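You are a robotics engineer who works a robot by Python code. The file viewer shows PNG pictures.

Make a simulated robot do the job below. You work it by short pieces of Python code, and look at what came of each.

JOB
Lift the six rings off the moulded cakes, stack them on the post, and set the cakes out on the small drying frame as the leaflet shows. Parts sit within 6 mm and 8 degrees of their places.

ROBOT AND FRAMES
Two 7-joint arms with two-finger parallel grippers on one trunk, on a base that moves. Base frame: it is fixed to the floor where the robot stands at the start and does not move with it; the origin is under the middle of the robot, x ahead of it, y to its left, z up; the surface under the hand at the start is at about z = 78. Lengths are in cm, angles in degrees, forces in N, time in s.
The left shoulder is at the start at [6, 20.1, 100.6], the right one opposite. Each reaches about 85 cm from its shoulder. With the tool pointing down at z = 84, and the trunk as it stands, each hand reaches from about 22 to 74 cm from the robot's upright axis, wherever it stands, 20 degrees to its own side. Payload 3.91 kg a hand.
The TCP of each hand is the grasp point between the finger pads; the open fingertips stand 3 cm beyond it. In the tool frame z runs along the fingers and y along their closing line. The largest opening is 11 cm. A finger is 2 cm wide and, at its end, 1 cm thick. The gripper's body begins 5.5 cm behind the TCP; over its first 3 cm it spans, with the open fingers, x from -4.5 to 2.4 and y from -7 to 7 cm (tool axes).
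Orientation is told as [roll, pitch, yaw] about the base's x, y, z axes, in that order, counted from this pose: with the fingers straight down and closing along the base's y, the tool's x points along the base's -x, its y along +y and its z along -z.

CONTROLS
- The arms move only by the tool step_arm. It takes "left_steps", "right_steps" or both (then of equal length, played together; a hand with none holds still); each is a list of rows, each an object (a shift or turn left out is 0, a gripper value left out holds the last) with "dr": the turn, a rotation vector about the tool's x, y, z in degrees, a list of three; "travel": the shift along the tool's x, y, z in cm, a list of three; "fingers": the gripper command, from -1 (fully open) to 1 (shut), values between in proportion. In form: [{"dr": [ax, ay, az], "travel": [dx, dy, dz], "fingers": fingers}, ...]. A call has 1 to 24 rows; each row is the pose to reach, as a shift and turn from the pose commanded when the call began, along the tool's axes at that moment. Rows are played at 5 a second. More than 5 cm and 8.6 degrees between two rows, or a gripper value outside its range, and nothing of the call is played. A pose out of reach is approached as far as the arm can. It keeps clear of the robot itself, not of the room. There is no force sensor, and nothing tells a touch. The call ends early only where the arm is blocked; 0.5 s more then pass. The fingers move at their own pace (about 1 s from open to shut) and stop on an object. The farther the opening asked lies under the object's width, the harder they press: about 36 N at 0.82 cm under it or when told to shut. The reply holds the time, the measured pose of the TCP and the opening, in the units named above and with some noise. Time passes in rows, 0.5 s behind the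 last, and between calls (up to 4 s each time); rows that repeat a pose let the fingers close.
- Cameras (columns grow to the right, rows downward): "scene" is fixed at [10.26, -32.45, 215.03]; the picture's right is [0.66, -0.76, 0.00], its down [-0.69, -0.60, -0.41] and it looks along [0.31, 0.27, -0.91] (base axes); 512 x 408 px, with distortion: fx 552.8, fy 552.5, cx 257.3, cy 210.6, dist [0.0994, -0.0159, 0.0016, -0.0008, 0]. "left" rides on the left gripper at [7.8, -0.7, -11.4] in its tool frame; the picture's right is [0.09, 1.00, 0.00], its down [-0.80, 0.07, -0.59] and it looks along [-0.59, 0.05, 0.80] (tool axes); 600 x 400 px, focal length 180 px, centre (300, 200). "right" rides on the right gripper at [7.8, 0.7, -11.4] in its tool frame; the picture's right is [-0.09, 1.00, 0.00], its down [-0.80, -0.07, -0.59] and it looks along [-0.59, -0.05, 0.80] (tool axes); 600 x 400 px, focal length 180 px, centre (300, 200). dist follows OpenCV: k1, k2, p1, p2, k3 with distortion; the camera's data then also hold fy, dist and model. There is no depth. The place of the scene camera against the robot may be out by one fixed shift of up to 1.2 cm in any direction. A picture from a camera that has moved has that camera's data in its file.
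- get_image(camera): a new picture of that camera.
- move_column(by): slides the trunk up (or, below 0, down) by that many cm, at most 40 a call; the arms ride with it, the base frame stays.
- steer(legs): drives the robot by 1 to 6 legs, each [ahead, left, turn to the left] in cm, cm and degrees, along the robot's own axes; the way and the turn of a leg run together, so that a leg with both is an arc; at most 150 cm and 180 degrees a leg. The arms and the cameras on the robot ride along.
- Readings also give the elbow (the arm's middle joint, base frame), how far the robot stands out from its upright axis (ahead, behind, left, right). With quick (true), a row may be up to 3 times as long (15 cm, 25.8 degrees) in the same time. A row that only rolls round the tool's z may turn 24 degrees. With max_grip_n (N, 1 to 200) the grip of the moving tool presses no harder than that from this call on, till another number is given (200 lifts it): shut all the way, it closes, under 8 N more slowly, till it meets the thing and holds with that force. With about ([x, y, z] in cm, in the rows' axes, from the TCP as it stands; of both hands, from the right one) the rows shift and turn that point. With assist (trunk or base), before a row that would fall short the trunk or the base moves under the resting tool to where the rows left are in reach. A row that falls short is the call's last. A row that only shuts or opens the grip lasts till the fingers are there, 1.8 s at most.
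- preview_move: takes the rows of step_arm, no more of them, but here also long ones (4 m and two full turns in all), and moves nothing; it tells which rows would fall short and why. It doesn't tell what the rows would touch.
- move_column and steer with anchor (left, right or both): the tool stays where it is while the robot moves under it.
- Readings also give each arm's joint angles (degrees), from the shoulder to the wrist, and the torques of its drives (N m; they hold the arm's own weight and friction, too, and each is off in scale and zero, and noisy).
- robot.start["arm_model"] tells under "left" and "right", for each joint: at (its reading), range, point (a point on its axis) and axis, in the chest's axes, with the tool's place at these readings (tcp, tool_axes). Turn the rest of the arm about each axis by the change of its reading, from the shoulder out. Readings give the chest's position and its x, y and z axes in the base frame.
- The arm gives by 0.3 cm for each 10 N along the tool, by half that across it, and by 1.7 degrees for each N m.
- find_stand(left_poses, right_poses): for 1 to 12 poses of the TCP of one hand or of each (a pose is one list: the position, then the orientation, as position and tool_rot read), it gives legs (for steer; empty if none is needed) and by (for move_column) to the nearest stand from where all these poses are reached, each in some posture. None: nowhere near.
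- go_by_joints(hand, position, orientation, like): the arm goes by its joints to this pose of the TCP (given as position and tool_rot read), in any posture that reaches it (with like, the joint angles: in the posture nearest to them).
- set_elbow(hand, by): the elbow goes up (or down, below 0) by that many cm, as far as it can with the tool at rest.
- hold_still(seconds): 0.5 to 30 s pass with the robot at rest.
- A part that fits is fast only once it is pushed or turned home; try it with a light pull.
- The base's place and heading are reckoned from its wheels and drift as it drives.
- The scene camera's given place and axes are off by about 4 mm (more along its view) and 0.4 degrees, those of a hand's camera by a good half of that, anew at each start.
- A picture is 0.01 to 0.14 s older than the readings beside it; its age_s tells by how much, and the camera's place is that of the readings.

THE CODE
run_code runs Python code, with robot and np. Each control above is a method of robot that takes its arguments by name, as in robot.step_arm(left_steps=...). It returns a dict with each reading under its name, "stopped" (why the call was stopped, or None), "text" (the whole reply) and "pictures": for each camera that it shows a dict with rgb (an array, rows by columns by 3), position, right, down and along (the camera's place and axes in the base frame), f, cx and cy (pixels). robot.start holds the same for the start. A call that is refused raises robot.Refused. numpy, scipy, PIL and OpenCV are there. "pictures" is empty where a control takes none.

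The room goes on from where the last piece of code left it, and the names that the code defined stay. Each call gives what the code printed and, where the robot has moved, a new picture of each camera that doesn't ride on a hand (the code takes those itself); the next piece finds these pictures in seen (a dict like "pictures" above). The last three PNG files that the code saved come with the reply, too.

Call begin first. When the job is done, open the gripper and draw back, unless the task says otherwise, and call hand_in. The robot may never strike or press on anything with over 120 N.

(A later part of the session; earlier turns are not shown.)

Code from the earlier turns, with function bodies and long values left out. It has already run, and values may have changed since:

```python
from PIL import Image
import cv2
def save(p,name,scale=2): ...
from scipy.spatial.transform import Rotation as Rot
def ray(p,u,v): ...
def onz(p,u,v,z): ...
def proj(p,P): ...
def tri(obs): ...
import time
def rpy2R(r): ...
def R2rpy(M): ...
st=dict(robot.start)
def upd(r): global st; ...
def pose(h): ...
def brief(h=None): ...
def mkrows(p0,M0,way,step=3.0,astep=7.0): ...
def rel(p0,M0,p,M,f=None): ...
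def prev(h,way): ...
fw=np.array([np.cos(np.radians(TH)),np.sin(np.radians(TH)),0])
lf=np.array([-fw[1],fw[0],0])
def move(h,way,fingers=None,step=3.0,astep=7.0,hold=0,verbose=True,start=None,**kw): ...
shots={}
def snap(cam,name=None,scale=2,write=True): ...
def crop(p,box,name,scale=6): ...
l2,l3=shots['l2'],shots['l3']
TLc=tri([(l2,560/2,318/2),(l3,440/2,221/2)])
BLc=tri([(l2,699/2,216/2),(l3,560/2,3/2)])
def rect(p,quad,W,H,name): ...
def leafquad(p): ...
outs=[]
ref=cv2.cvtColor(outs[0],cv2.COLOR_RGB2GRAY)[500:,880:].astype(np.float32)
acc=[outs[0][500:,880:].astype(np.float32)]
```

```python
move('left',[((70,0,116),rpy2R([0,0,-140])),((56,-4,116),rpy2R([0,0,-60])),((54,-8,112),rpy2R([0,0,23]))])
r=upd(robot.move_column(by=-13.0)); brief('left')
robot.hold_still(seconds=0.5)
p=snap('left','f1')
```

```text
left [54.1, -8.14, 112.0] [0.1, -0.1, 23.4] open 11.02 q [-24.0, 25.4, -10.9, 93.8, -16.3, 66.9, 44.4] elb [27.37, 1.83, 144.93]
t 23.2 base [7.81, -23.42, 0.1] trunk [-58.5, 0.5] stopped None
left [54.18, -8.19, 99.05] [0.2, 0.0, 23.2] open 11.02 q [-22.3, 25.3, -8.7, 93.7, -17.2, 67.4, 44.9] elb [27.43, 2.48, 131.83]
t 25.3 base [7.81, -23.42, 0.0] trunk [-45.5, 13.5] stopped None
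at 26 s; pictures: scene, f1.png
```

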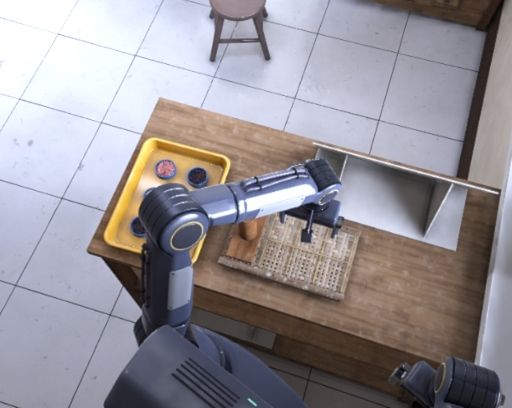

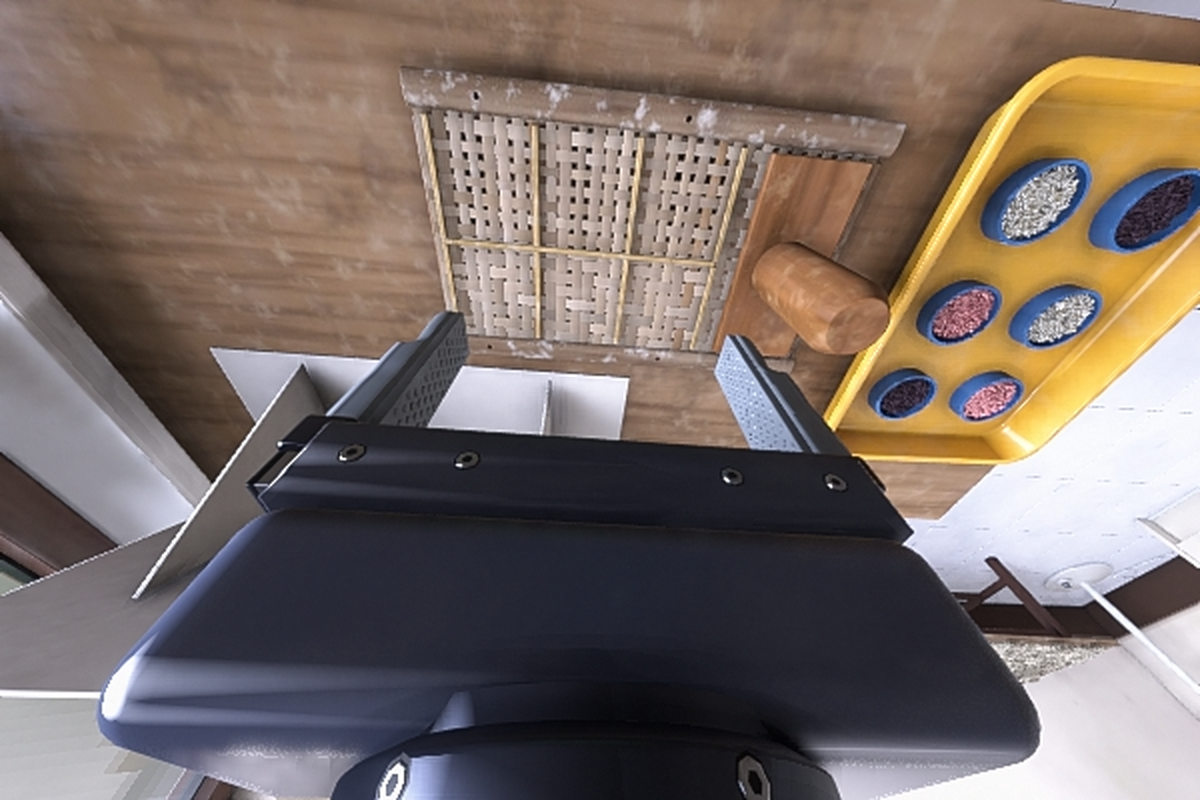

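```python
def T(f,l,z): return f*fw+l*lf+np.array([0,0,z])
def toT(P): P=np.array(P,float); return np.array([P@fw,P@lf,P[2]])
def look(name,pos,rp,write=False):
    move('left',[(pos,rpy2R(rp))],verbose=False,hold=1)
    upd(robot.hold_still(seconds=0.5))
    p=snap('left',name,write=write); print(name,st['left_position'],st['left_tool_rot'],st['left_joint angles'])
    return p
look('f2',T(50,-30,92),[0,0,23],True)
look('f3',T(46,-29,97),[0,0,-40])
look('f4',T(46,-24,98),[0,0,-67])
look('f5',T(46,-29,98),[0,0,80])
look('f6',T(46,-18,98),[0,0,113],True)
look('f7',T(48,-14,98),[0,0,23],True)
```

```text
f2 [57.66, -7.9, 92.0] [0.3, 0.0, 23.2] [-17.9, 35.6, -9.5, 91.5, -17.1, 58.1, 42.8]
f3 [53.66, -8.84, 96.9] [0.0, -0.1, -40.2] [-12.2, 26.3, 4.8, 96.8, -23.7, 64.8, -12.1]
f4 [51.79, -4.17, 97.95] [-0.2, -0.1, -67.1] [-3.9, 20.0, 8.5, 100.6, -24.6, 66.1, -43.6]
f5 [53.61, -8.62, 98.17] [0.1, -0.1, 80.0] [-28.5, 26.1, -16.6, 95.5, -13.6, 64.6, 99.6]
f6 [49.37, 1.29, 98.13] [0.0, 0.1, 113.1] [-26.1, 15.0, -27.1, 105.0, -14.8, 62.2, 119.9]
f7 [49.71, 6.02, 97.74] [0.0, -0.2, 23.1] [-10.0, 13.7, -16.5, 102.9, -18.2, 62.9, 25.4]
at 43 s; pictures: scene, f2.png, f6.png, f7.png
```

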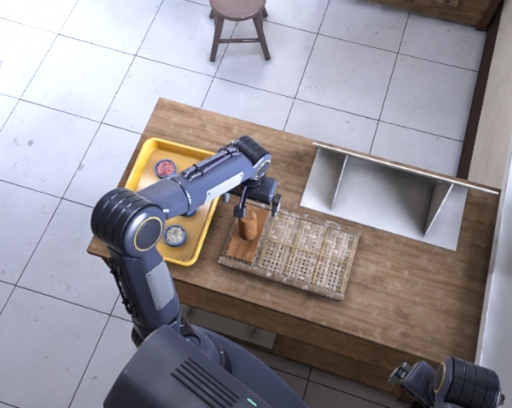

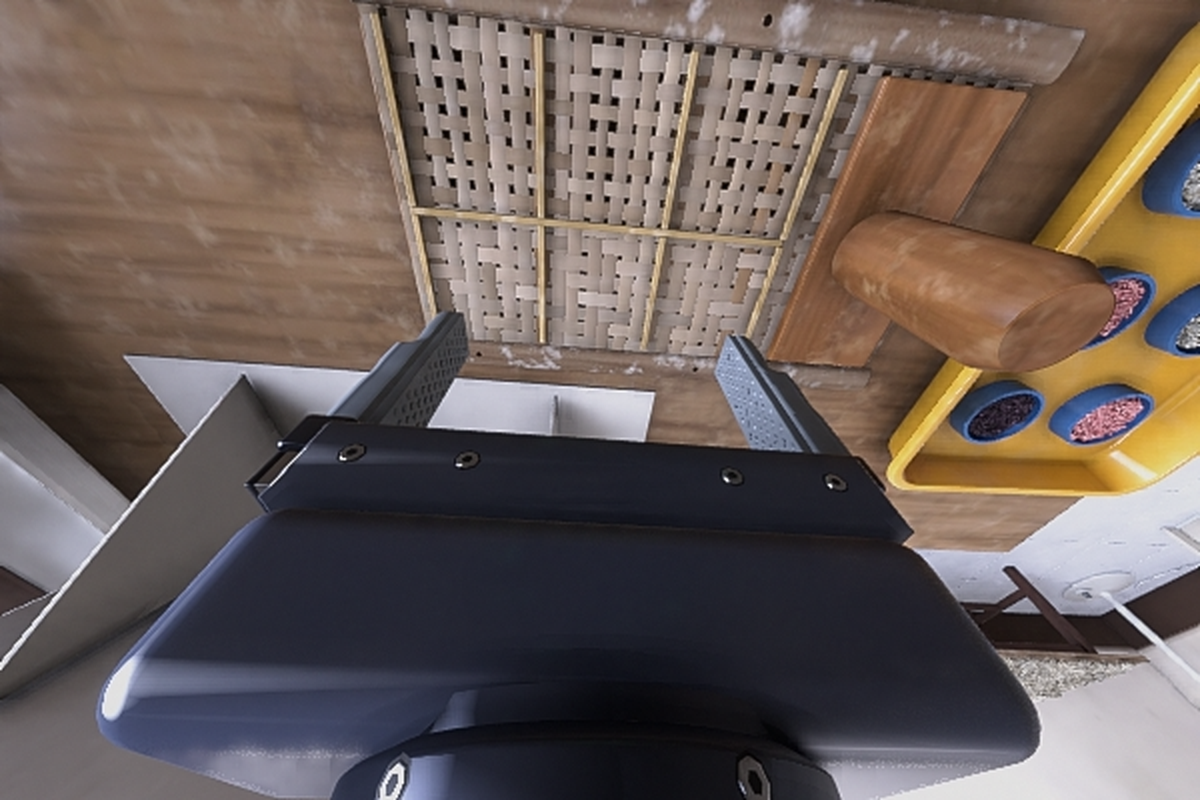

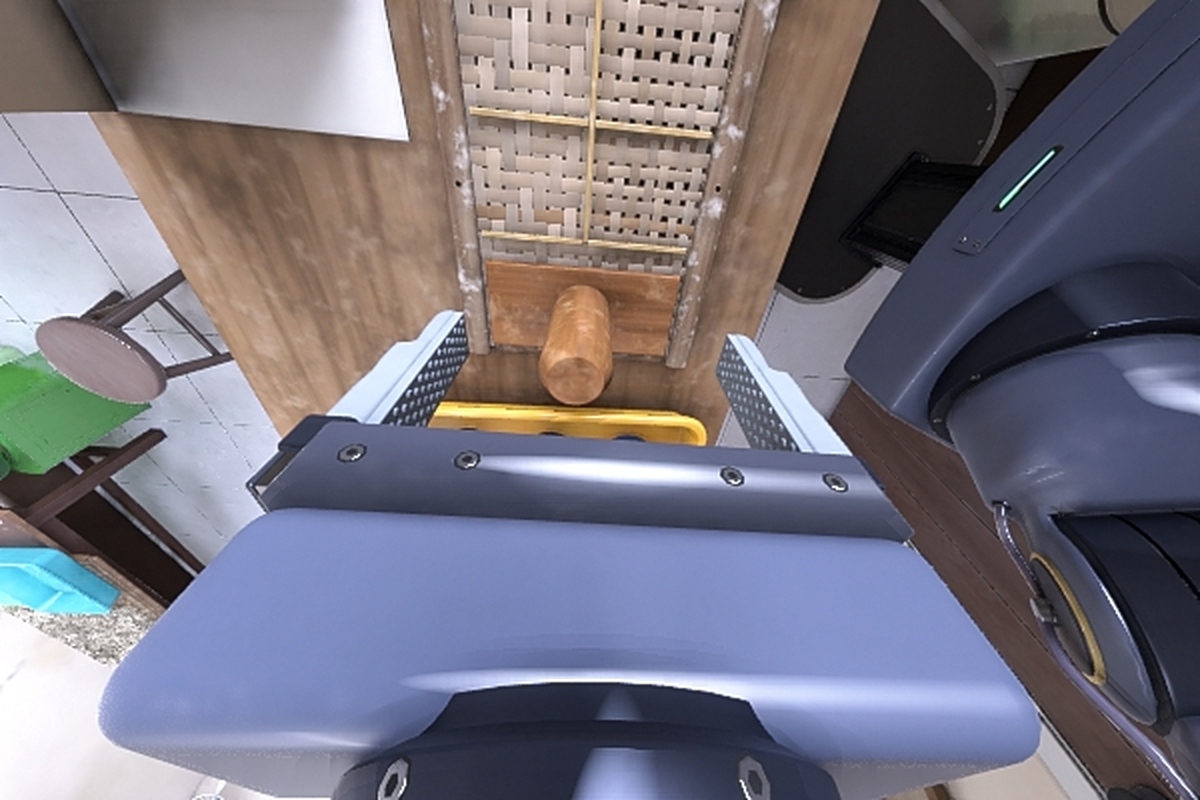

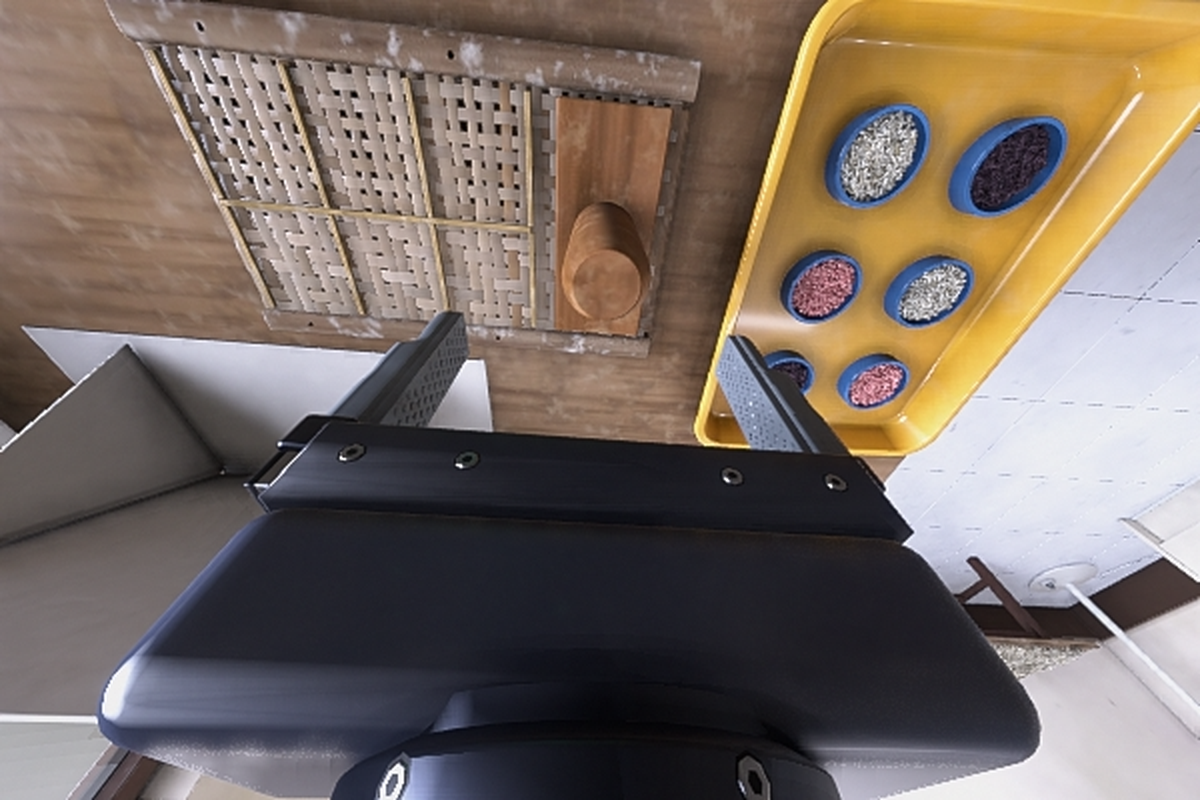

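```python
look('t1',T(50,9,98),[0,0,23])
look('t2',T(45,9,89),[0,0,23],True)
look('t3',T(59,9,89),[0,0,23],True)
look('t4',T(50,9,93),[0,0,-50])
look('t5',T(50,9,93),[0,0,100],True)
look('t6',T(52,9,95),[0,0,23])
```

```text
t1 [42.63, 27.88, 98.08] [-0.2, 0.0, 22.5] [15.2, 11.3, -28.0, 91.4, -10.2, 65.3, -16.3]
t2 [37.96, 26.0, 89.06] [-0.1, 0.0, 23.1] [19.8, 12.9, -29.6, 107.9, -9.5, 46.3, -19.1]
t3 [50.65, 31.02, 88.83] [-0.2, 0.1, 23.1] [22.4, 32.3, -24.9, 77.7, -1.8, 58.7, -18.5]
t4 [42.47, 27.83, 92.99] [0.3, 0.3, -49.8] [29.9, 14.3, -13.0, 95.8, -14.1, 56.9, -85.6]
t5 [42.65, 27.75, 93.08] [0.2, 0.1, 100.0] [11.4, 17.0, -36.4, 95.4, -4.8, 56.6, 56.7]
t6 [44.33, 28.71, 94.91] [0.1, 0.1, 22.8] [21.2, 16.6, -22.8, 89.7, -9.6, 61.6, -16.0]
at 62 s; pictures: scene, t2.png, t3.png, t5.png
```

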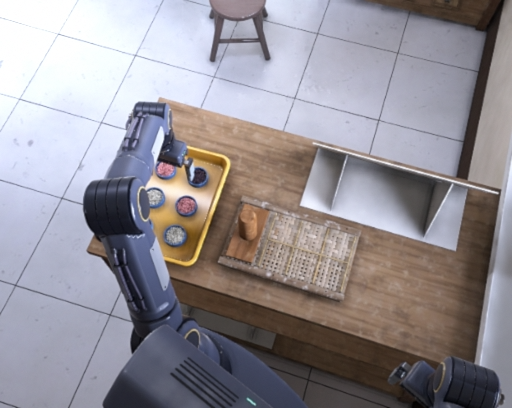

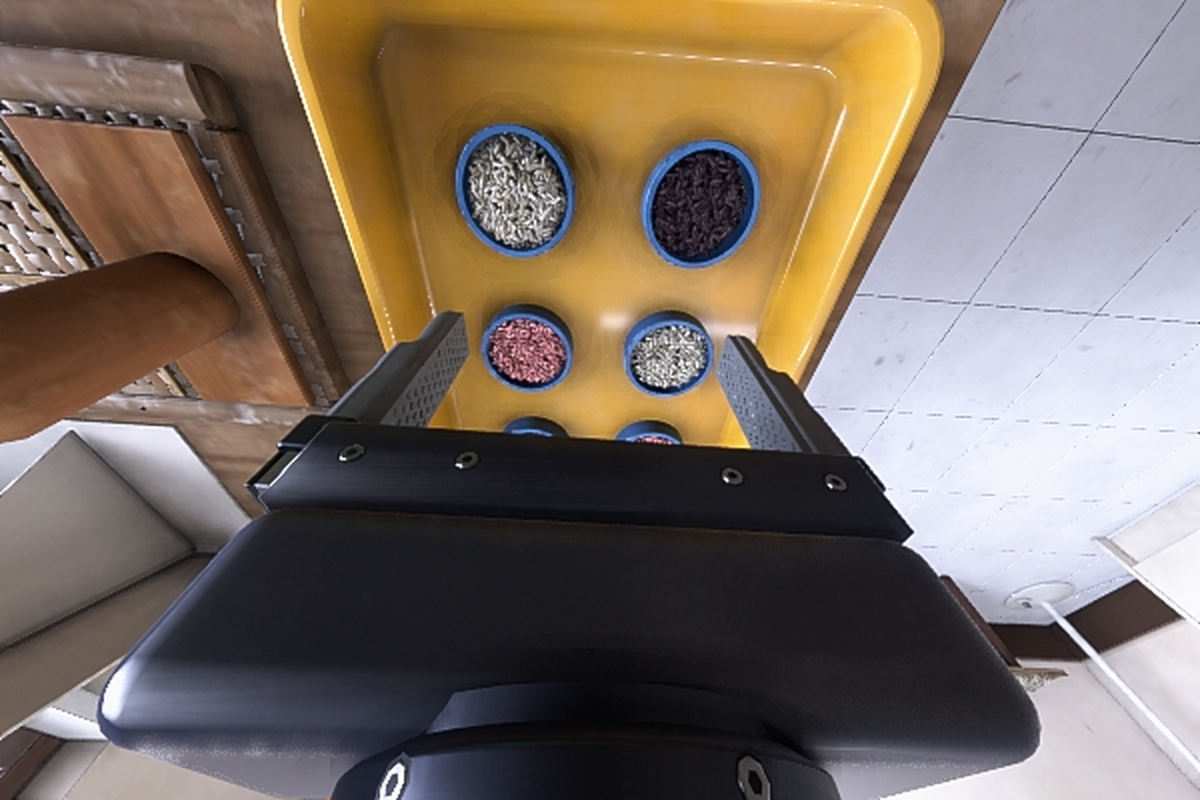

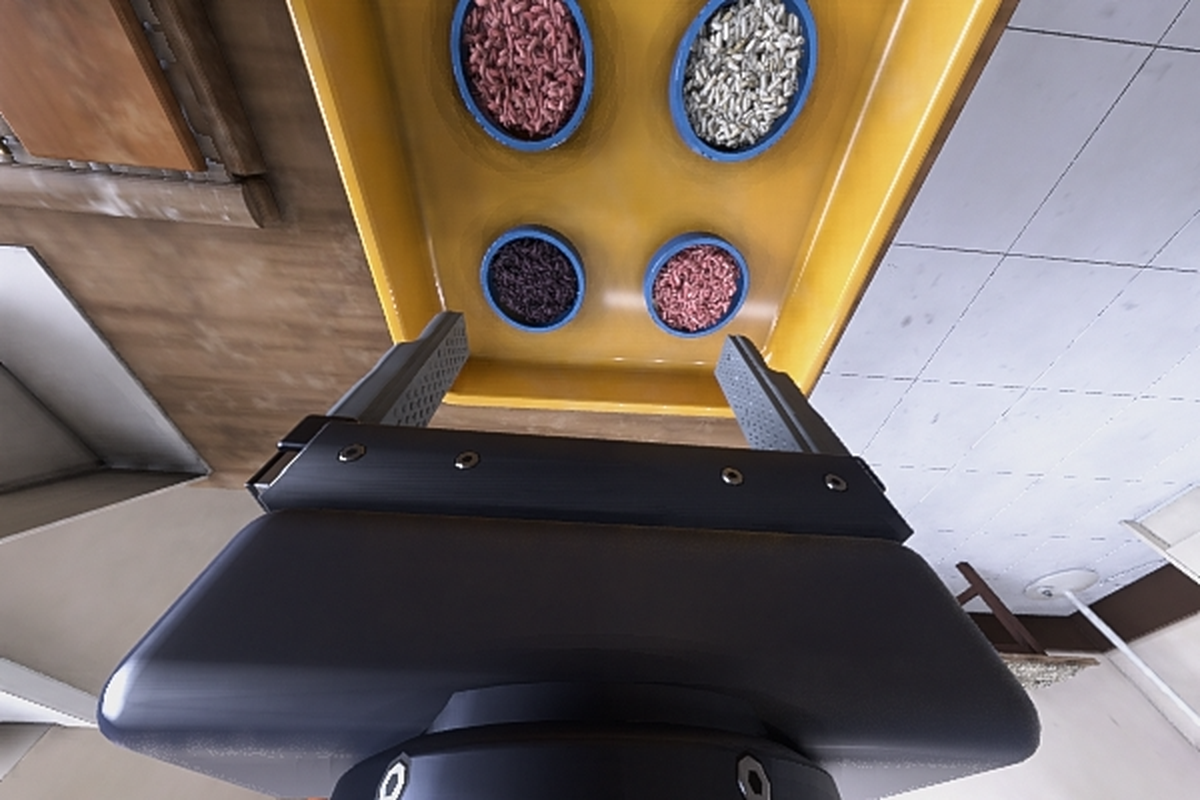

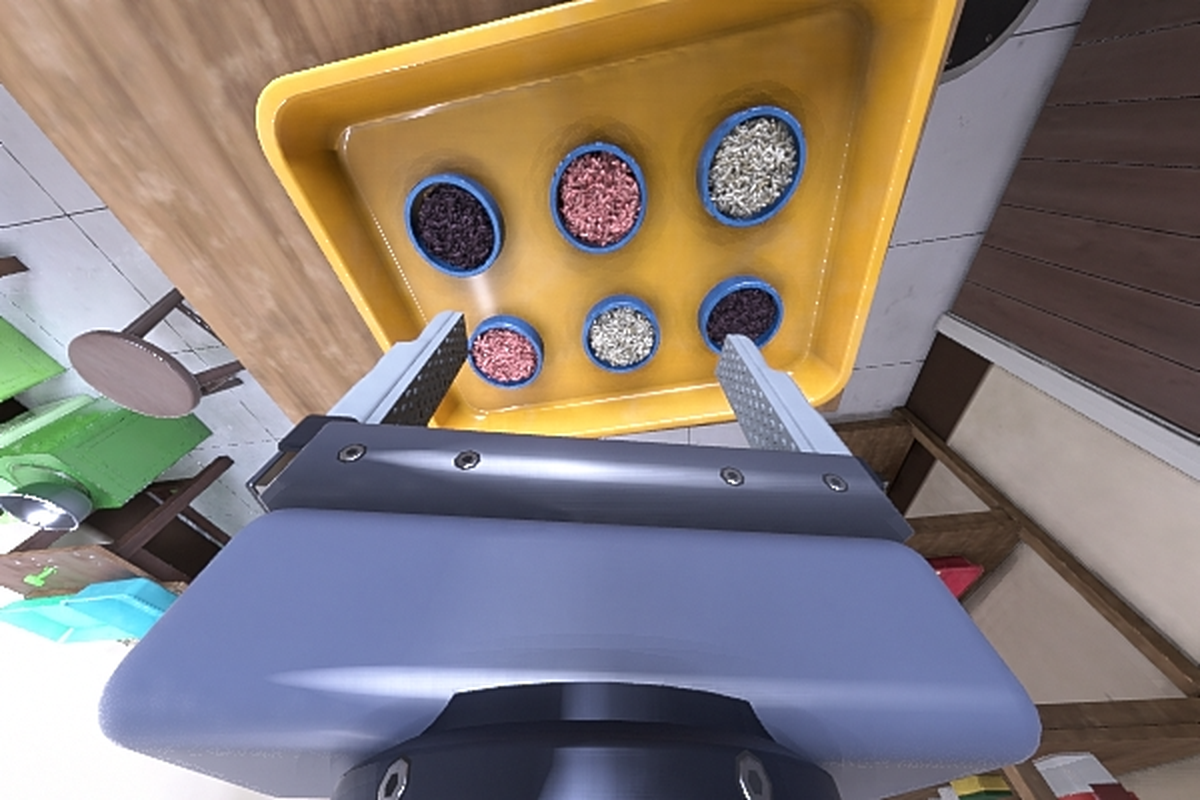

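```python
from scipy.optimize import least_squares
from scipy.sparse import lil_matrix
gm=np.zeros((400,600),np.uint8); gm[:]=255
cv2.fillPoly(gm,[np.int32([[0,400],[0,260],[120,235],[140,203],[165,200],[195,165],[222,152],[237,155],[237,185],[222,210],[362,218],[353,165],[375,163],[402,185],[420,222],[450,228],[470,270],[600,300],[600,400]])],0)
def ortho(p,z,fr=(28,68),lr=(-46,24),s=16,mask=False):
    ls=np.arange(lr[1],lr[0],-1/s); fs=np.arange(fr[1],fr[0],-1/s)
    Lg,Fg=np.meshgrid(ls,fs)
    P=Fg.reshape(-1,1)*fw+Lg.reshape(-1,1)*lf+np.array([0,0,z])
    uv=proj(p,P).astype(np.float32); dep=(P-p['position'])@np.array(p['along']); uv[dep<1]=-100
    uv=uv.reshape(Lg.shape+(2,))
    im=cv2.remap(np.asarray(p['rgb']).astype(np.uint8),uv[...,0],uv[...,1],cv2.INTER_CUBIC)
    if mask: return im,cv2.remap(gm,uv[...,0],uv[...,1],cv2.INTER_NEAREST),uv
    return im
names=['f1','f2','f3','f4','f5','f6','f7','t1','t2','t3','t4','t5','t6','l1']
O={n:ortho(shots[n],79.5,mask=True) for n in names}
G={n:cv2.GaussianBlur(cv2.cvtColor(O[n][0],cv2.COLOR_RGB2GRAY),(0,0),1.3).astype(np.float32) for n in names}
tracks=[]
hw=16;sr=11
for refn in ['f2','f7','t1','t2','t3','f4']:
    m=cv2.erode(O[refn][1],np.ones((41,41),np.uint8),borderValue=0)
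    pts=cv2.goodFeaturesToTrack(G[refn],160,0.02,20,mask=m,blockSize=15)
    for x,y in pts[:,0].astype(int):
        if min(x,y)<hw+sr+1 or x>=G[refn].shape[1]-hw-sr-2 or y>=G[refn].shape[0]-hw-sr-2: continue
        tp=G[refn][y-hw:y+hw+1,x-hw:x+hw+1]; tr={refn:O[refn][2][y,x].astype(float)}
        for n in names:
            if n==refn or O[n][1][y-hw-sr:y+hw+sr+1,x-hw-sr:x+hw+sr+1].min()==0: continue
            res=cv2.matchTemplate(G[n][y-hw-sr:y+hw+sr+1,x-hw-sr:x+hw+sr+1],tp,cv2.TM_CCOEFF_NORMED)
            j,i=np.unravel_index(res.argmax(),res.shape)
            if res[j,i]<0.8 or min(i,j)==0 or max(i,j)==2*sr: continue
            dx=0.5*(res[j,i-1]-res[j,i+1])/(res[j,i-1]-2*res[j,i]+res[j,i+1]); dy=0.5*(res[j-1,i]-res[j+1,i])/(res[j-1,i]-2*res[j,i]+res[j+1,i])
            X,Y=x+i-sr+dx,y+j-sr+dy
            tr[n]=proj(shots[n],T(68-Y/16,24-X/16,79.5))[0]
        if len(tr)>=3: tracks.append(tr)
print(len(tracks),{n:sum(n in t for t in tracks) for n in names})
def corr(p,c,d=np.zeros(6)):
    M=np.array([p['right'],p['down'],p['along']]).T
    U,_,Vt=np.linalg.svd(M); M=U@Vt
    q=dict(p); q['position']=np.array(p['position'])+M@c[:3]+d[:3]
    M2=Rot.from_rotvec(np.radians(d[3:])).as_matrix()@M@Rot.from_rotvec(np.radians(c[3:6])).as_matrix()
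    q['right'],q['down'],q['along']=M2.T
    return q
def BA(tracks):
    P0=np.array([tri([(shots[n],*uv) for n,uv in t.items()])[0] for t in tracks])
    idx={n:[i for i,t in enumerate(tracks) if n in t] for n in names}
    ob={n:np.array([tracks[i][n] for i in idx[n]]).reshape(-1,2) for n in names}
    nv=len(names);npar=6+6*nv
    def fun(x):
        c=x[:6];D=x[6:npar].reshape(nv,6);P=x[npar:].reshape(-1,3)
        r=[((proj(corr(shots[n],c,D[k]),P[idx[n]])-ob[n])/0.25).ravel() for k,n in enumerate(names)]
        return np.concatenate(r+[c/0.3,(D/np.array([.04,.04,.04,.08,.08,.08])).ravel()])
    x0=np.r_[np.zeros(npar),P0.ravel()]
    A=lil_matrix((len(fun(x0)),len(x0)),dtype=int);r=0
    for k,n in enumerate(names):
        for i in idx[n]:
            A[r:r+2,:6]=1;A[r:r+2,6+6*k:12+6*k]=1;A[r:r+2,npar+3*i:npar+3*i+3]=1;r+=2
    for j in range(npar): A[r+j,j]=1
    s=least_squares(fun,x0,jac_sparsity=A,loss='soft_l1',x_scale='jac',max_nfev=60)
    return s.x[:6],s.x[6:npar].reshape(nv,6),s.x[npar:].reshape(-1,3),s.fun[:r]*0.25
t0=time.time();CC,DD,PP,res=BA(tracks)
print(time.time()-t0,'corr',CC,'med res',np.median(abs(res)),np.std(res));print(DD)
```

```text
548 {'f1': 418, 'f2': 316, 'f3': 250, 'f4': 253, 'f5': 324, 'f6': 194, 'f7': 277, 't1': 150, 't2': 77, 't3': 72, 't4': 60, 't5': 54, 't6': 120, 'l1': 163}
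7.117590665817261 corr [ 0.09  0.09  0.17 -0.08  0.06  0.01] med res 0.059753900708813035 0.3326684686620716
[[ 0.02  0.03 -0.01 -0.02  0.01 -0.01]
 [ 0.02 -0.11 -0.1   0.   -0.06 -0.06]
 [ 0.01 -0.16 -0.1  -0.21 -0.03  0.03]
 [ 0.06 -0.06 -0.01 -0.14 -0.1   0.18]
 [-0.1  -0.03  0.11 -0.07  0.22 -0.13]
 [-0.13 -0.03  0.04 -0.07  0.29 -0.05]
 [-0.03  0.14 -0.09 -0.03 -0.    0.08]
 [-0.06 -0.    0.02  0.09  0.04  0.03]
 [-0.05  0.11 -0.06 -0.09  0.09  0.06]
 [ 0.03  0.04 -0.17  0.06 -0.02 -0.05]
 [ 0.04 -0.12 -0.04 -0.19 -0.12  0.14]
 [-0.25  0.02  0.    0.06  0.31 -0.01]
 [ 0.01  0.06  0.14  0.11  0.03  0.11]
 [ 0.03 -0.02 -0.1   0.16 -0.09  0.07]]
at 62 s; pictures: none, as the robot has not moved
```

```python
cal={n:corr(shots[n],CC,DD[k]) for k,n in enumerate(names)}
PT=np.array([toT(P) for P in PP]); nobs=np.array([len(t) for t in tracks])
def zs(fr,lr,name):
    m=(PT[:,0]>fr[0])&(PT[:,0]<fr[1])&(PT[:,1]>lr[0])&(PT[:,1]<lr[1])&(nobs>=4)
    print(name,m.sum(),np.percentile(PT[m,2],[10,25,50,75,90]) if m.sum() else '')
zs((40,46),(-38,-19),'mat near');zs((47,53),(-38,-19),'mat far');zs((36,38.5),(-38,-12),'rail near');zs((54.5,57),(-38,-12),'rail far');zs((28,35),(-46,-5),'table');zs((36,62),(1,17),'cakes')
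Image.fromarray(ortho(cal['f2'],79.3,(34,58),(-44,-6),36)).save('o1.png')
Image.fromarray(ortho(cal['t6'],80,(30,68),(-6,24),30)).save('o2.png')
crop(shots['t2'],(215,50,395,205),'c1.png',7)
```

```text
mat near 106 [79.56 79.59 79.61 79.74 79.88]
mat far 89 [79.49 79.53 79.59 79.64 79.91]
rail near 16 [79.11 79.89 80.06 80.13 80.15]
rail far 34 [79.51 79.67 79.88 80.02 80.21]
table 0 
cakes 78 [79.67 79.76 79.8  79.85 79.95]
at 62 s; pictures: o1.png, o2.png, c1.png
```

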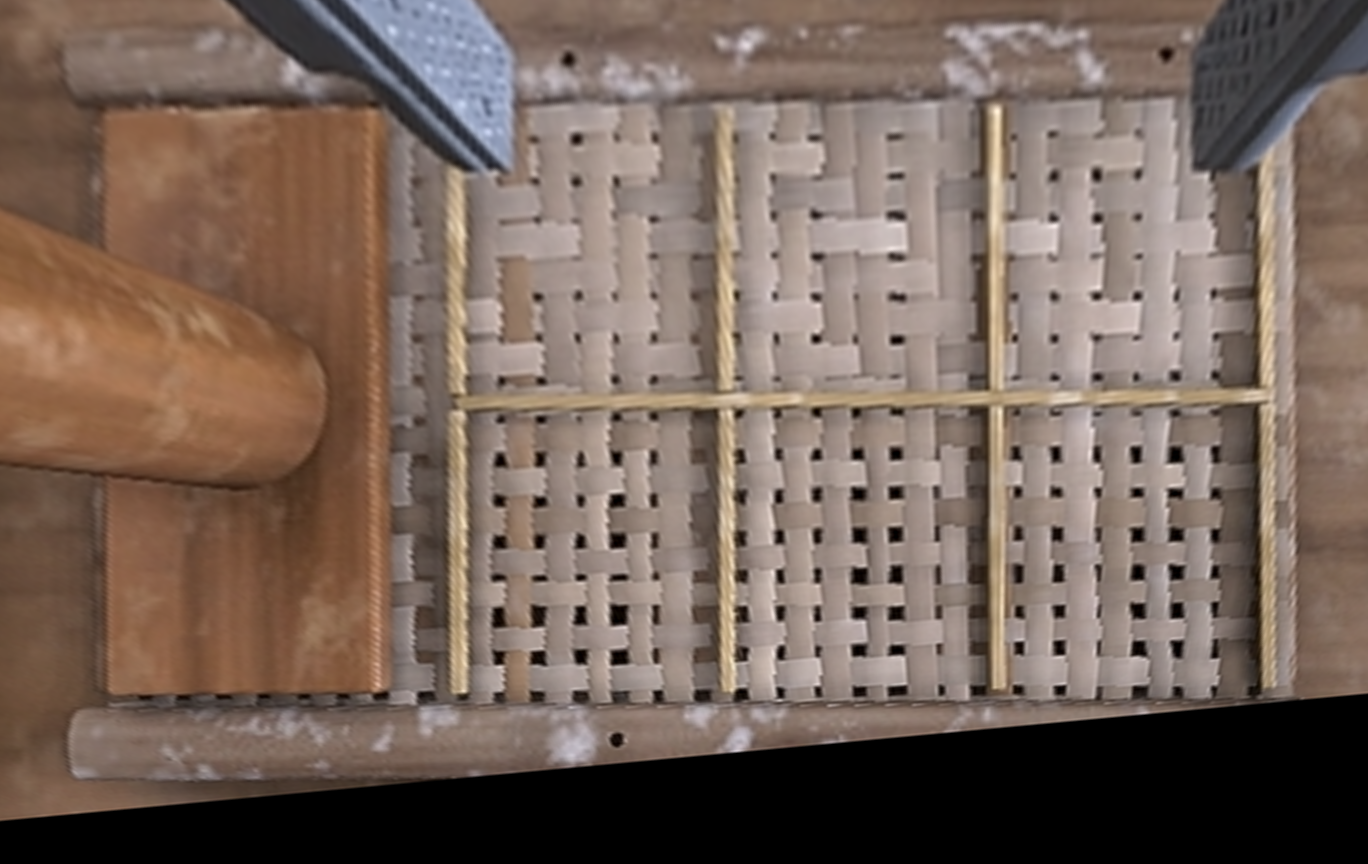

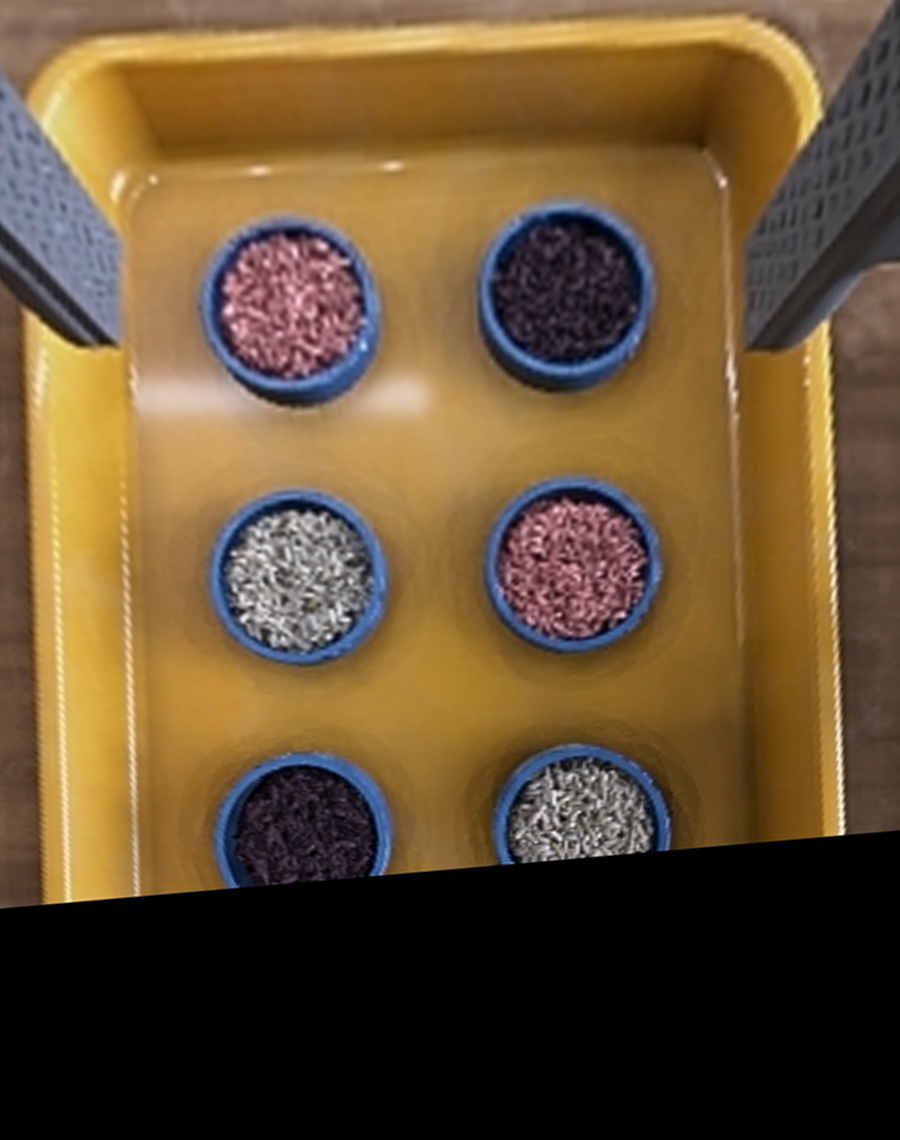

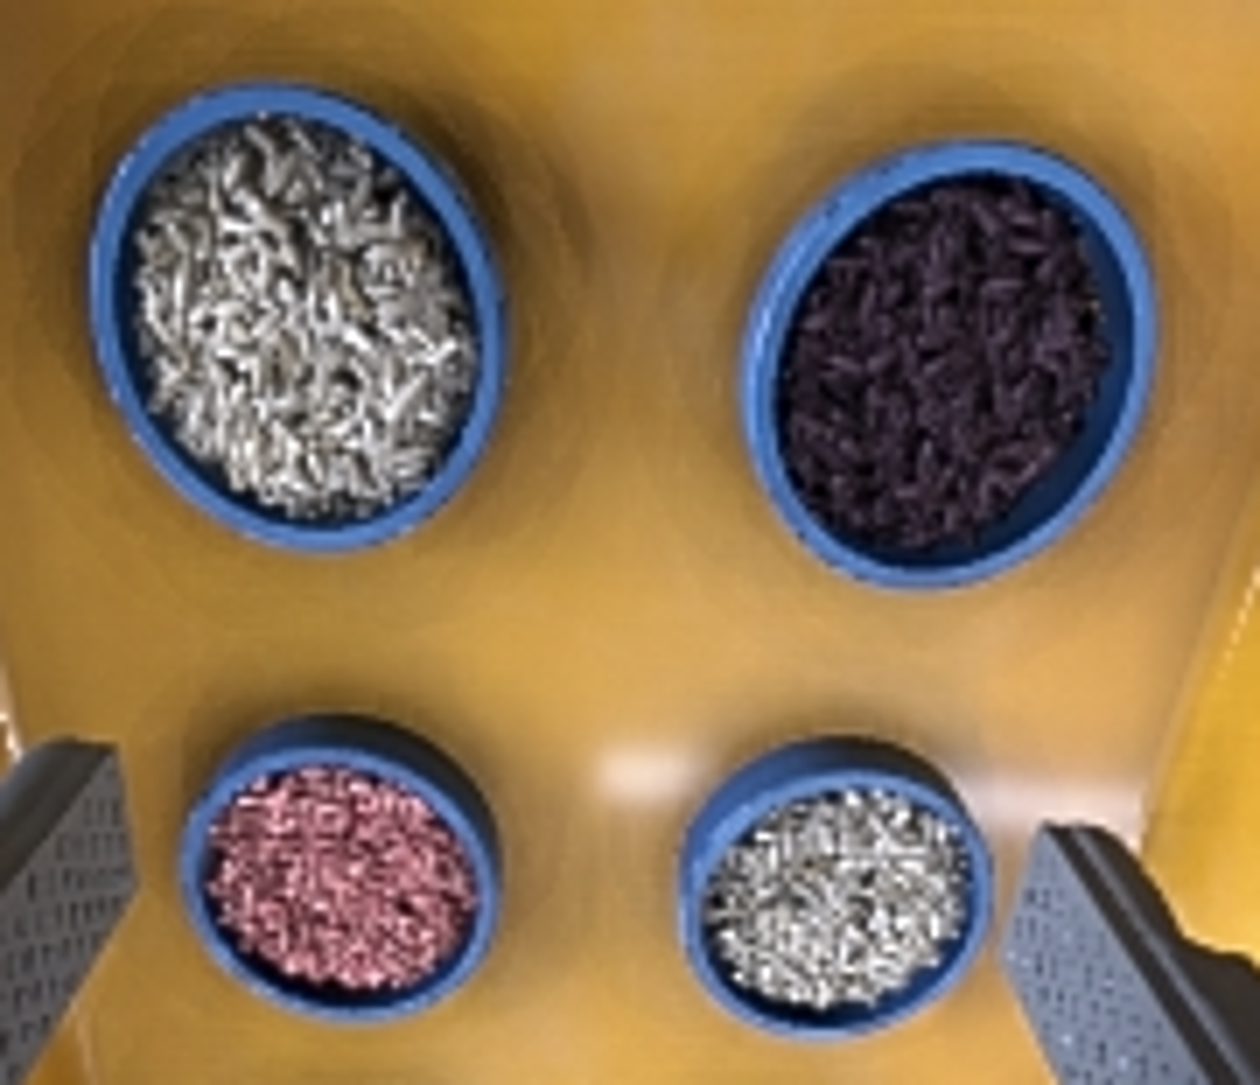

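```python
from scipy.ndimage import map_coordinates
from scipy.spatial import ConvexHull
ang=np.linspace(0,2*np.pi,90,endpoint=False)
def circ(c,r,z): return np.c_[c[0]+r*np.cos(ang),c[1]+r*np.sin(ang),np.full(len(ang),z)]
def hull_eq(p,c,r,z0,z1):
    uv=np.r_[proj(p,circ(c,r,z0)),proj(p,circ(c,r,z1))]
    h=ConvexHull(uv); return h.equations,uv[h.vertices]
def sil_pts(p,c,r,z0,z1,chan,w=3.5,mask=gm,minc=25):
    eq,V=hull_eq(p,c,r,z0,z1); out=[]
    for i in range(0,len(V)):
        t=V[(i+1)%len(V)]-V[i-1]; n=np.array([t[1],-t[0]]); n/=np.linalg.norm(n)
        if n@(V[i]-V.mean(0))<0:n=-n
        s=np.arange(-w,w+.01,0.1); Q=V[i]+s[:,None]*n
        if Q.min()<1 or Q[:,0].max()>598 or Q[:,1].max()>398 or (mask is not None and mask[int(V[i][1]),int(V[i][0])]==0): continue
        v=map_coordinates(chan,[Q[:,1],Q[:,0]],order=1)
        out_v=v[-8:].mean(); k=v.argmax(); 
        if v[k]-out_v<minc: continue
        th=(v[k]+out_v)/2; j=np.where(v>th)[0].max()
        if j<len(s)-1: out.append(Q[j]+0.05*n)
    return np.array(out).reshape(-1,2)
def blue(p):
    a=np.asarray(p['rgb']).astype(float); return a[...,2]-a[...,0]
rings={'A':T(40.0,13.9,0),'B':T(40.3,4.6,0),'C':T(48.8,14.0,0),'D':T(49.2,4.9,0),'E':T(57.8,14.3,0),'F':T(58.3,5.1,0)}
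x=np.r_[2.9,78.2,80.1,np.array([v[:2] for v in rings.values()]).ravel()]
for it in range(3):
    ob=[(n,k,sil_pts(cal[n],x[3+2*k:5+2*k],x[0],x[1],x[2],blue(cal[n]),w=3.5 if it==0 else 2.5)) for n in ['t1','t2','t3','t4','t5','t6','f7','f1','l1'] for k in range(6)]
    ob=[o for o in ob if len(o[2])>30]
    def fun(x): return np.concatenate([(lambda eq:(pts@eq[:,:2].T+eq[:,2]).max(1))(hull_eq(cal[n],x[3+2*k:5+2*k],x[0],x[1],x[2])[0]) for n,k,pts in ob])
    s=least_squares(fun,x,loss='soft_l1',f_scale=0.3);x=s.x
print('R,zb,zt',x[:3],np.std(s.fun))
for k,n in enumerate(rings): rings[n]=np.r_[x[3+2*k:5+2*k],0]; print(n,rings[n],toT(rings[n]))
print('post top',tri([(cal['f7'],606/2,284/2),(cal['f6'],573/2,381/2),(cal['f2'],1058/2,325/2),(cal['f1'],858/2,325/2)]))
def overlay(p,curves,box,name,scale=6):
    im=cv2.resize(np.asarray(p['rgb']).astype(np.uint8)[box[1]:box[3],box[0]:box[2]],None,fx=scale,fy=scale,interpolation=cv2.INTER_CUBIC)
    for C in curves:
        for u,v in proj(p,C): cv2.circle(im,(int(round((u-box[0]+.5)*scale-.5)),int(round((v-box[1]+.5)*scale-.5))),1,(0,255,0),-1)
    if name: Image.fromarray(im).save(name)
    return im
pc=tri([(cal['f7'],606/2,284/2),(cal['f6'],573/2,381/2),(cal['f2'],1058/2,325/2),(cal['f1'],858/2,325/2)])[0]
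cv=[circ(pc,1.85,pc[2]),circ(pc,2.3,pc[2]-1.2),circ(pc,2.3,80.0)]
overlay(cal['f2'],cv,(400,90,570,200),'p1.png',7);overlay(cal['f7'],cv,(260,85,350,175),'p2.png',9);
```

```text
R,zb,zt [ 2.91 78.47 79.94] 0.2549093798157951
A [31.33 28.46  0.  ] [39.96 13.96  0.  ]
B [35.24 19.91  0.  ] [40.22  4.56  0.  ]
C [39.42 32.09  0.  ] [48.82 14.13  0.  ]
D [43.43 23.73  0.  ] [49.24  4.87  0.  ]
E [47.73 35.91  0.  ] [57.97 14.41  0.  ]
F [51.83 27.52  0.  ] [58.46  5.08  0.  ]
post top (array([48.14,  5.82, 91.14]), [0.07, 0.22, 0.15, 0.06])
at 62 s; pictures: p1.png, p2.png
```

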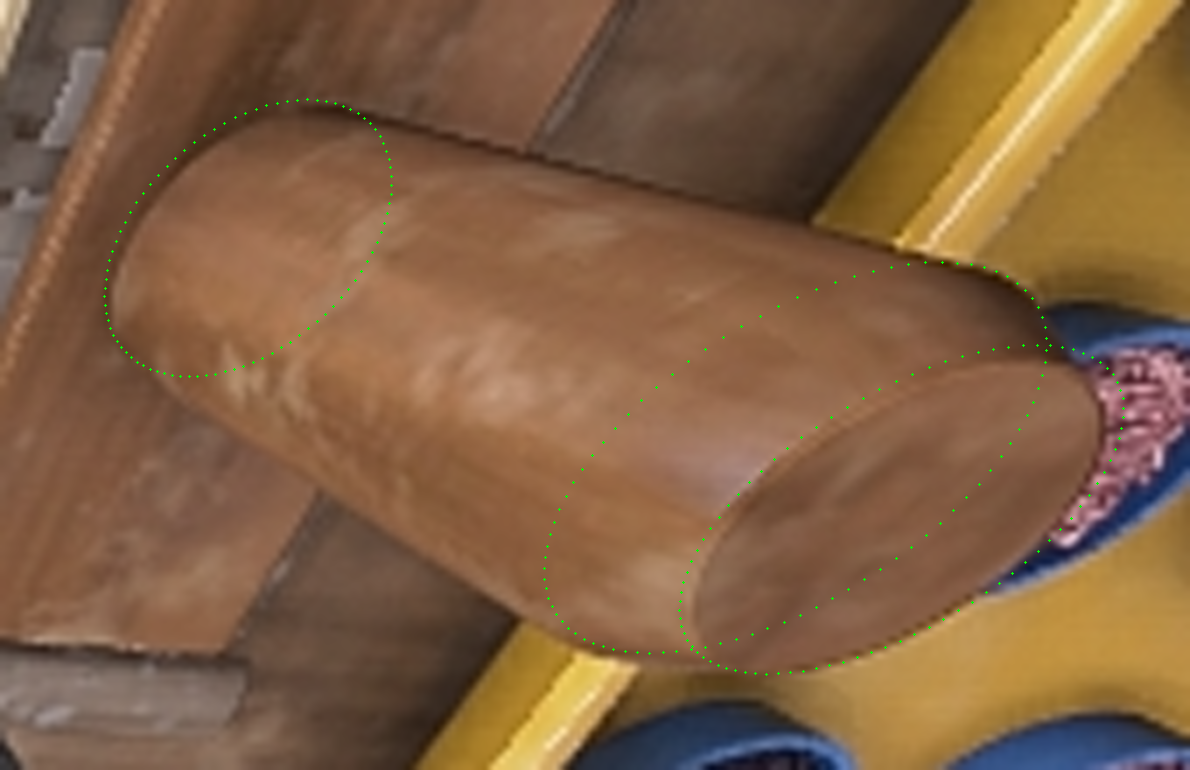

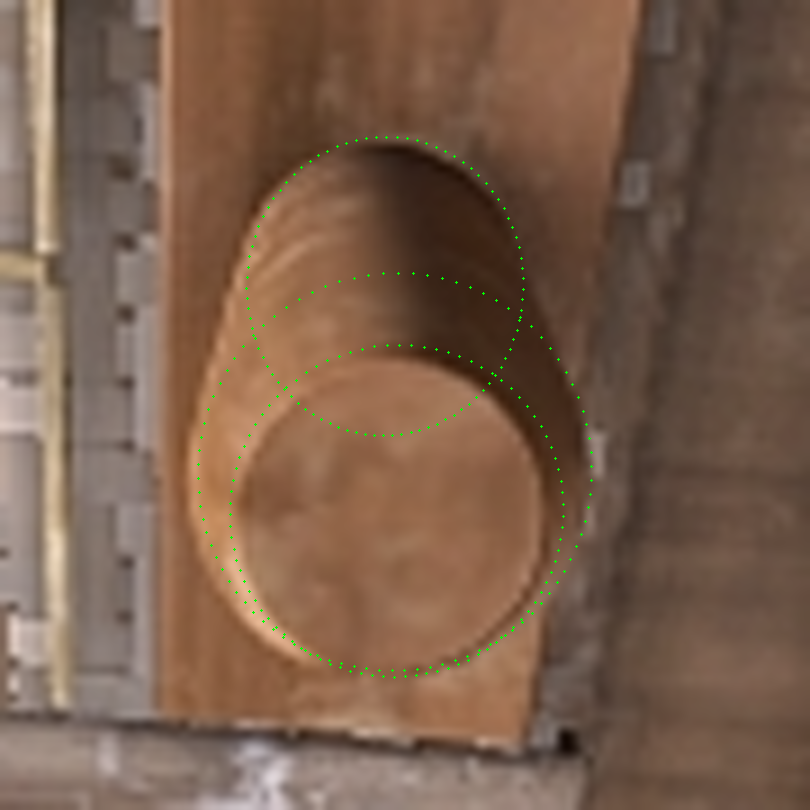

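```python
def tcpts(p,Q):
    P,M=p['tcp']; return np.atleast_2d(Q)@M.T+P
p=corr(shots['t6'],CC)
def line(a,b,n=30): return np.linspace(np.array(a,float),np.array(b,float),n)
cv=[]
for y in (-5.5,5.5):
    cv+= [tcpts(p,line((-1,y,3),(1,y,3))),tcpts(p,line((1,y,3),(1,y,-3))),tcpts(p,line((-1,y,3),(-1,y,-3))),tcpts(p,line((1,y,3),(1,y+np.sign(y),3),10))]
cv+=[tcpts(p,line((2.4,-7,-5.5),(2.4,7,-5.5),100))]
overlay(p,cv,(160,135,440,260),'fing.png',5)
for n in ['t6','f7','t5']:
    P,M=shots[n]['tcp']; print(M.T@(corr(shots[n],CC)['position']-P), M.T@shots[n]['along'])
ims=[ortho(cal[n],82.5,(30,68),(-8,26),14) for n in ['f7','t1','t5','t4','f1','l1']]
Image.fromarray(np.vstack([np.hstack(ims[:3]),np.hstack(ims[3:])])).save('o2.png')
```

```text
[  7.57  -0.46 -11.19] [-0.59  0.05  0.8 ]
[  7.56  -0.64 -11.36] [-0.59  0.05  0.8 ]
[  7.5   -0.59 -11.16] [-0.59  0.05  0.8 ]
at 62 s; pictures: fing.png, o2.png
```

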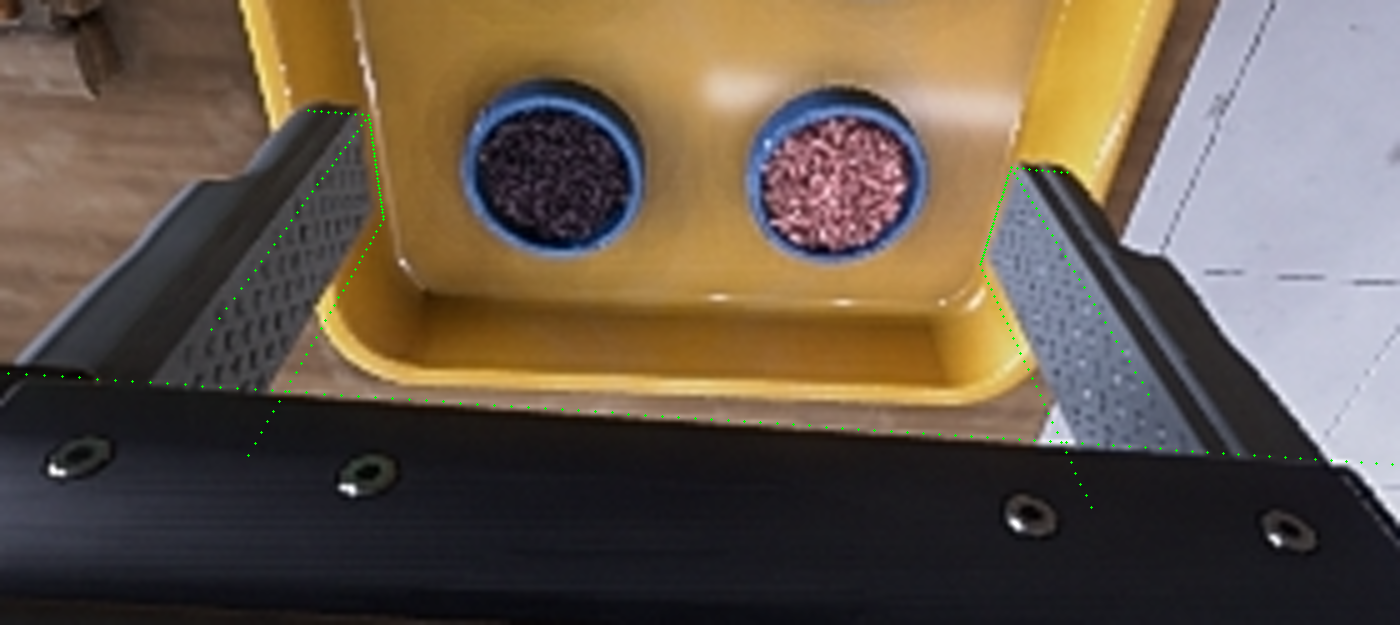

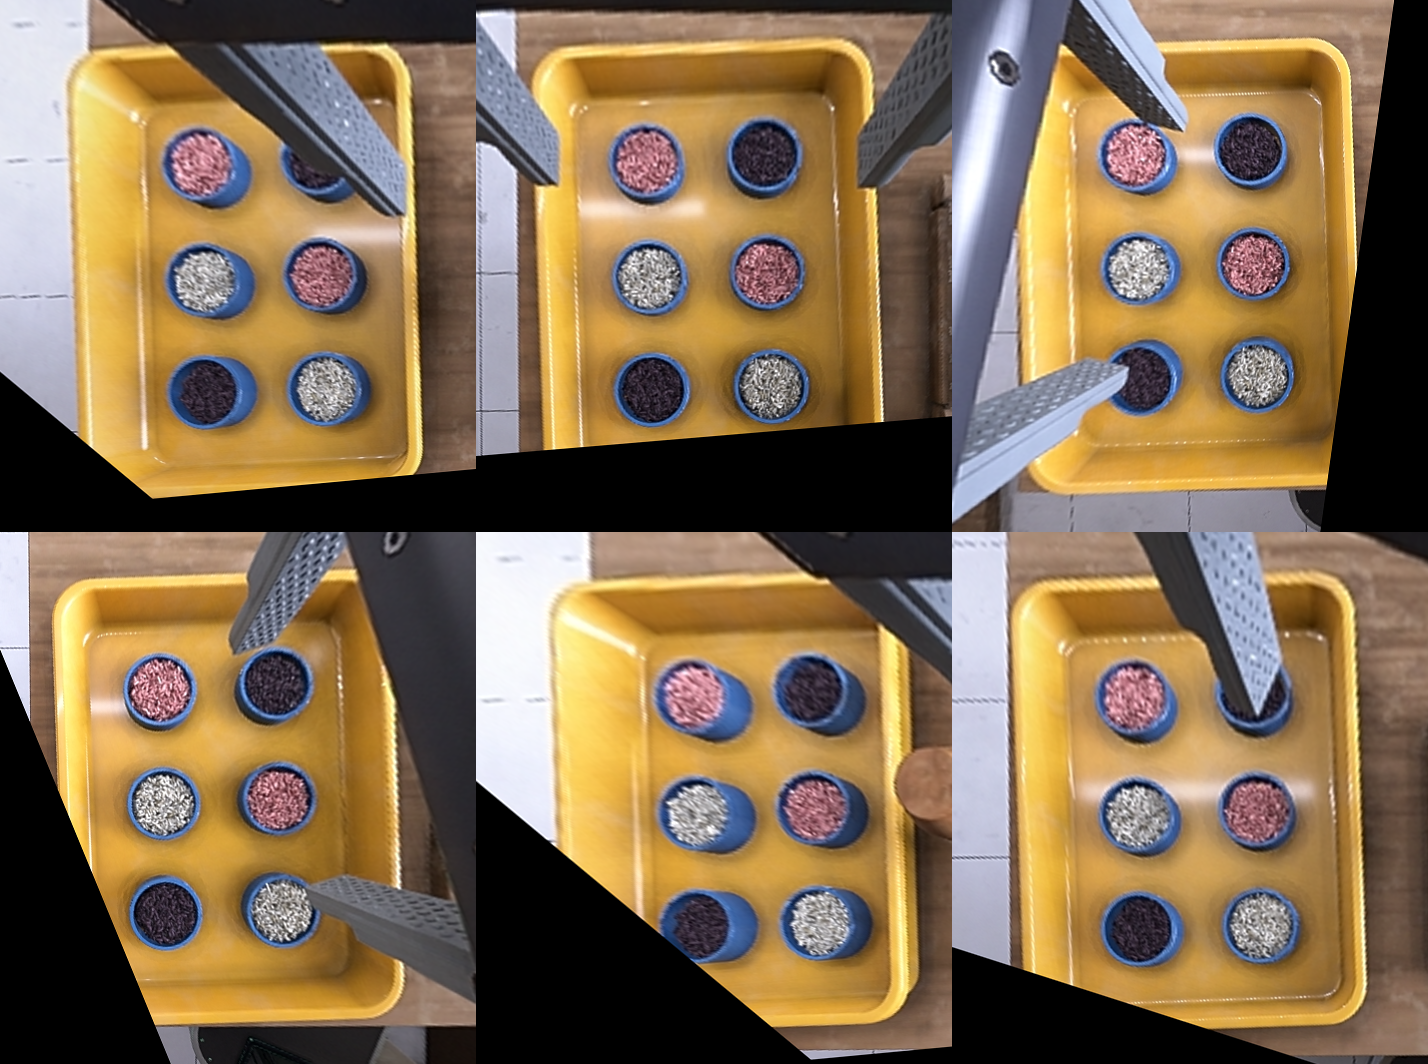

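```python
def grid(im,fr,lr,s,step=2):
    im=im.copy()
    for f in range(int(np.ceil(fr[0]/step))*step,int(fr[1]),step):
        y=int(round((fr[1]-f)*s)); cv2.line(im,(0,y),(8,y),(255,0,0),1); cv2.putText(im,str(f),(9,y+4),0,0.4,(255,255,255),1)
        for l in range(int(np.ceil(lr[0]/step))*step,int(lr[1]),step): cv2.circle(im,(int(round((lr[1]-l)*s)),y),1,(0,255,0),-1)
    for l in range(int(np.ceil(lr[0]/step))*step,int(lr[1]),step):
        x=int(round((lr[1]-l)*s)); cv2.putText(im,str(l),(x-8,12),0,0.4,(255,255,255),1)
    return im
ims=[grid(ortho(cal[n],78.4,(30,68),(-6,24),24),(30,68),(-6,24),24) for n in ['t2','t3']]
Image.fromarray(np.hstack(ims)).save('o2.png')
def Mtilt(yaw,tilt):
    # tilt>0: fingers point toward the camera side, body leans away from it
    return rpy2R([0,0,yaw])@Rot.from_euler('y',tilt,degrees=True).as_matrix()
M=Mtilt(23,42); print(M, R2rpy(M))
def tcp_for(c,M,tz=2.3,tx=0): return np.array(c,float)-M@np.array([tx,0,tz])
for yaw in (23,45,0):
    M=Mtilt(yaw,42)
    prev('left',[(tcp_for([35.24,19.91,90],M),M),(tcp_for([35.24,19.91,79.3],M),M),(tcp_for([35.24,19.91,94],M),M),(tcp_for([48.1,5.8,94],M),M),(tcp_for([48.1,5.8,81],M),M)])
```

```text
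[[-0.68 -0.39 -0.62]
 [-0.29  0.92 -0.26]
 [ 0.67  0.   -0.74]] [ 0. 42. 23.]
every row is in reach
every row is in reach
every row is in reach
at 62 s; pictures: scene, o2.png
```

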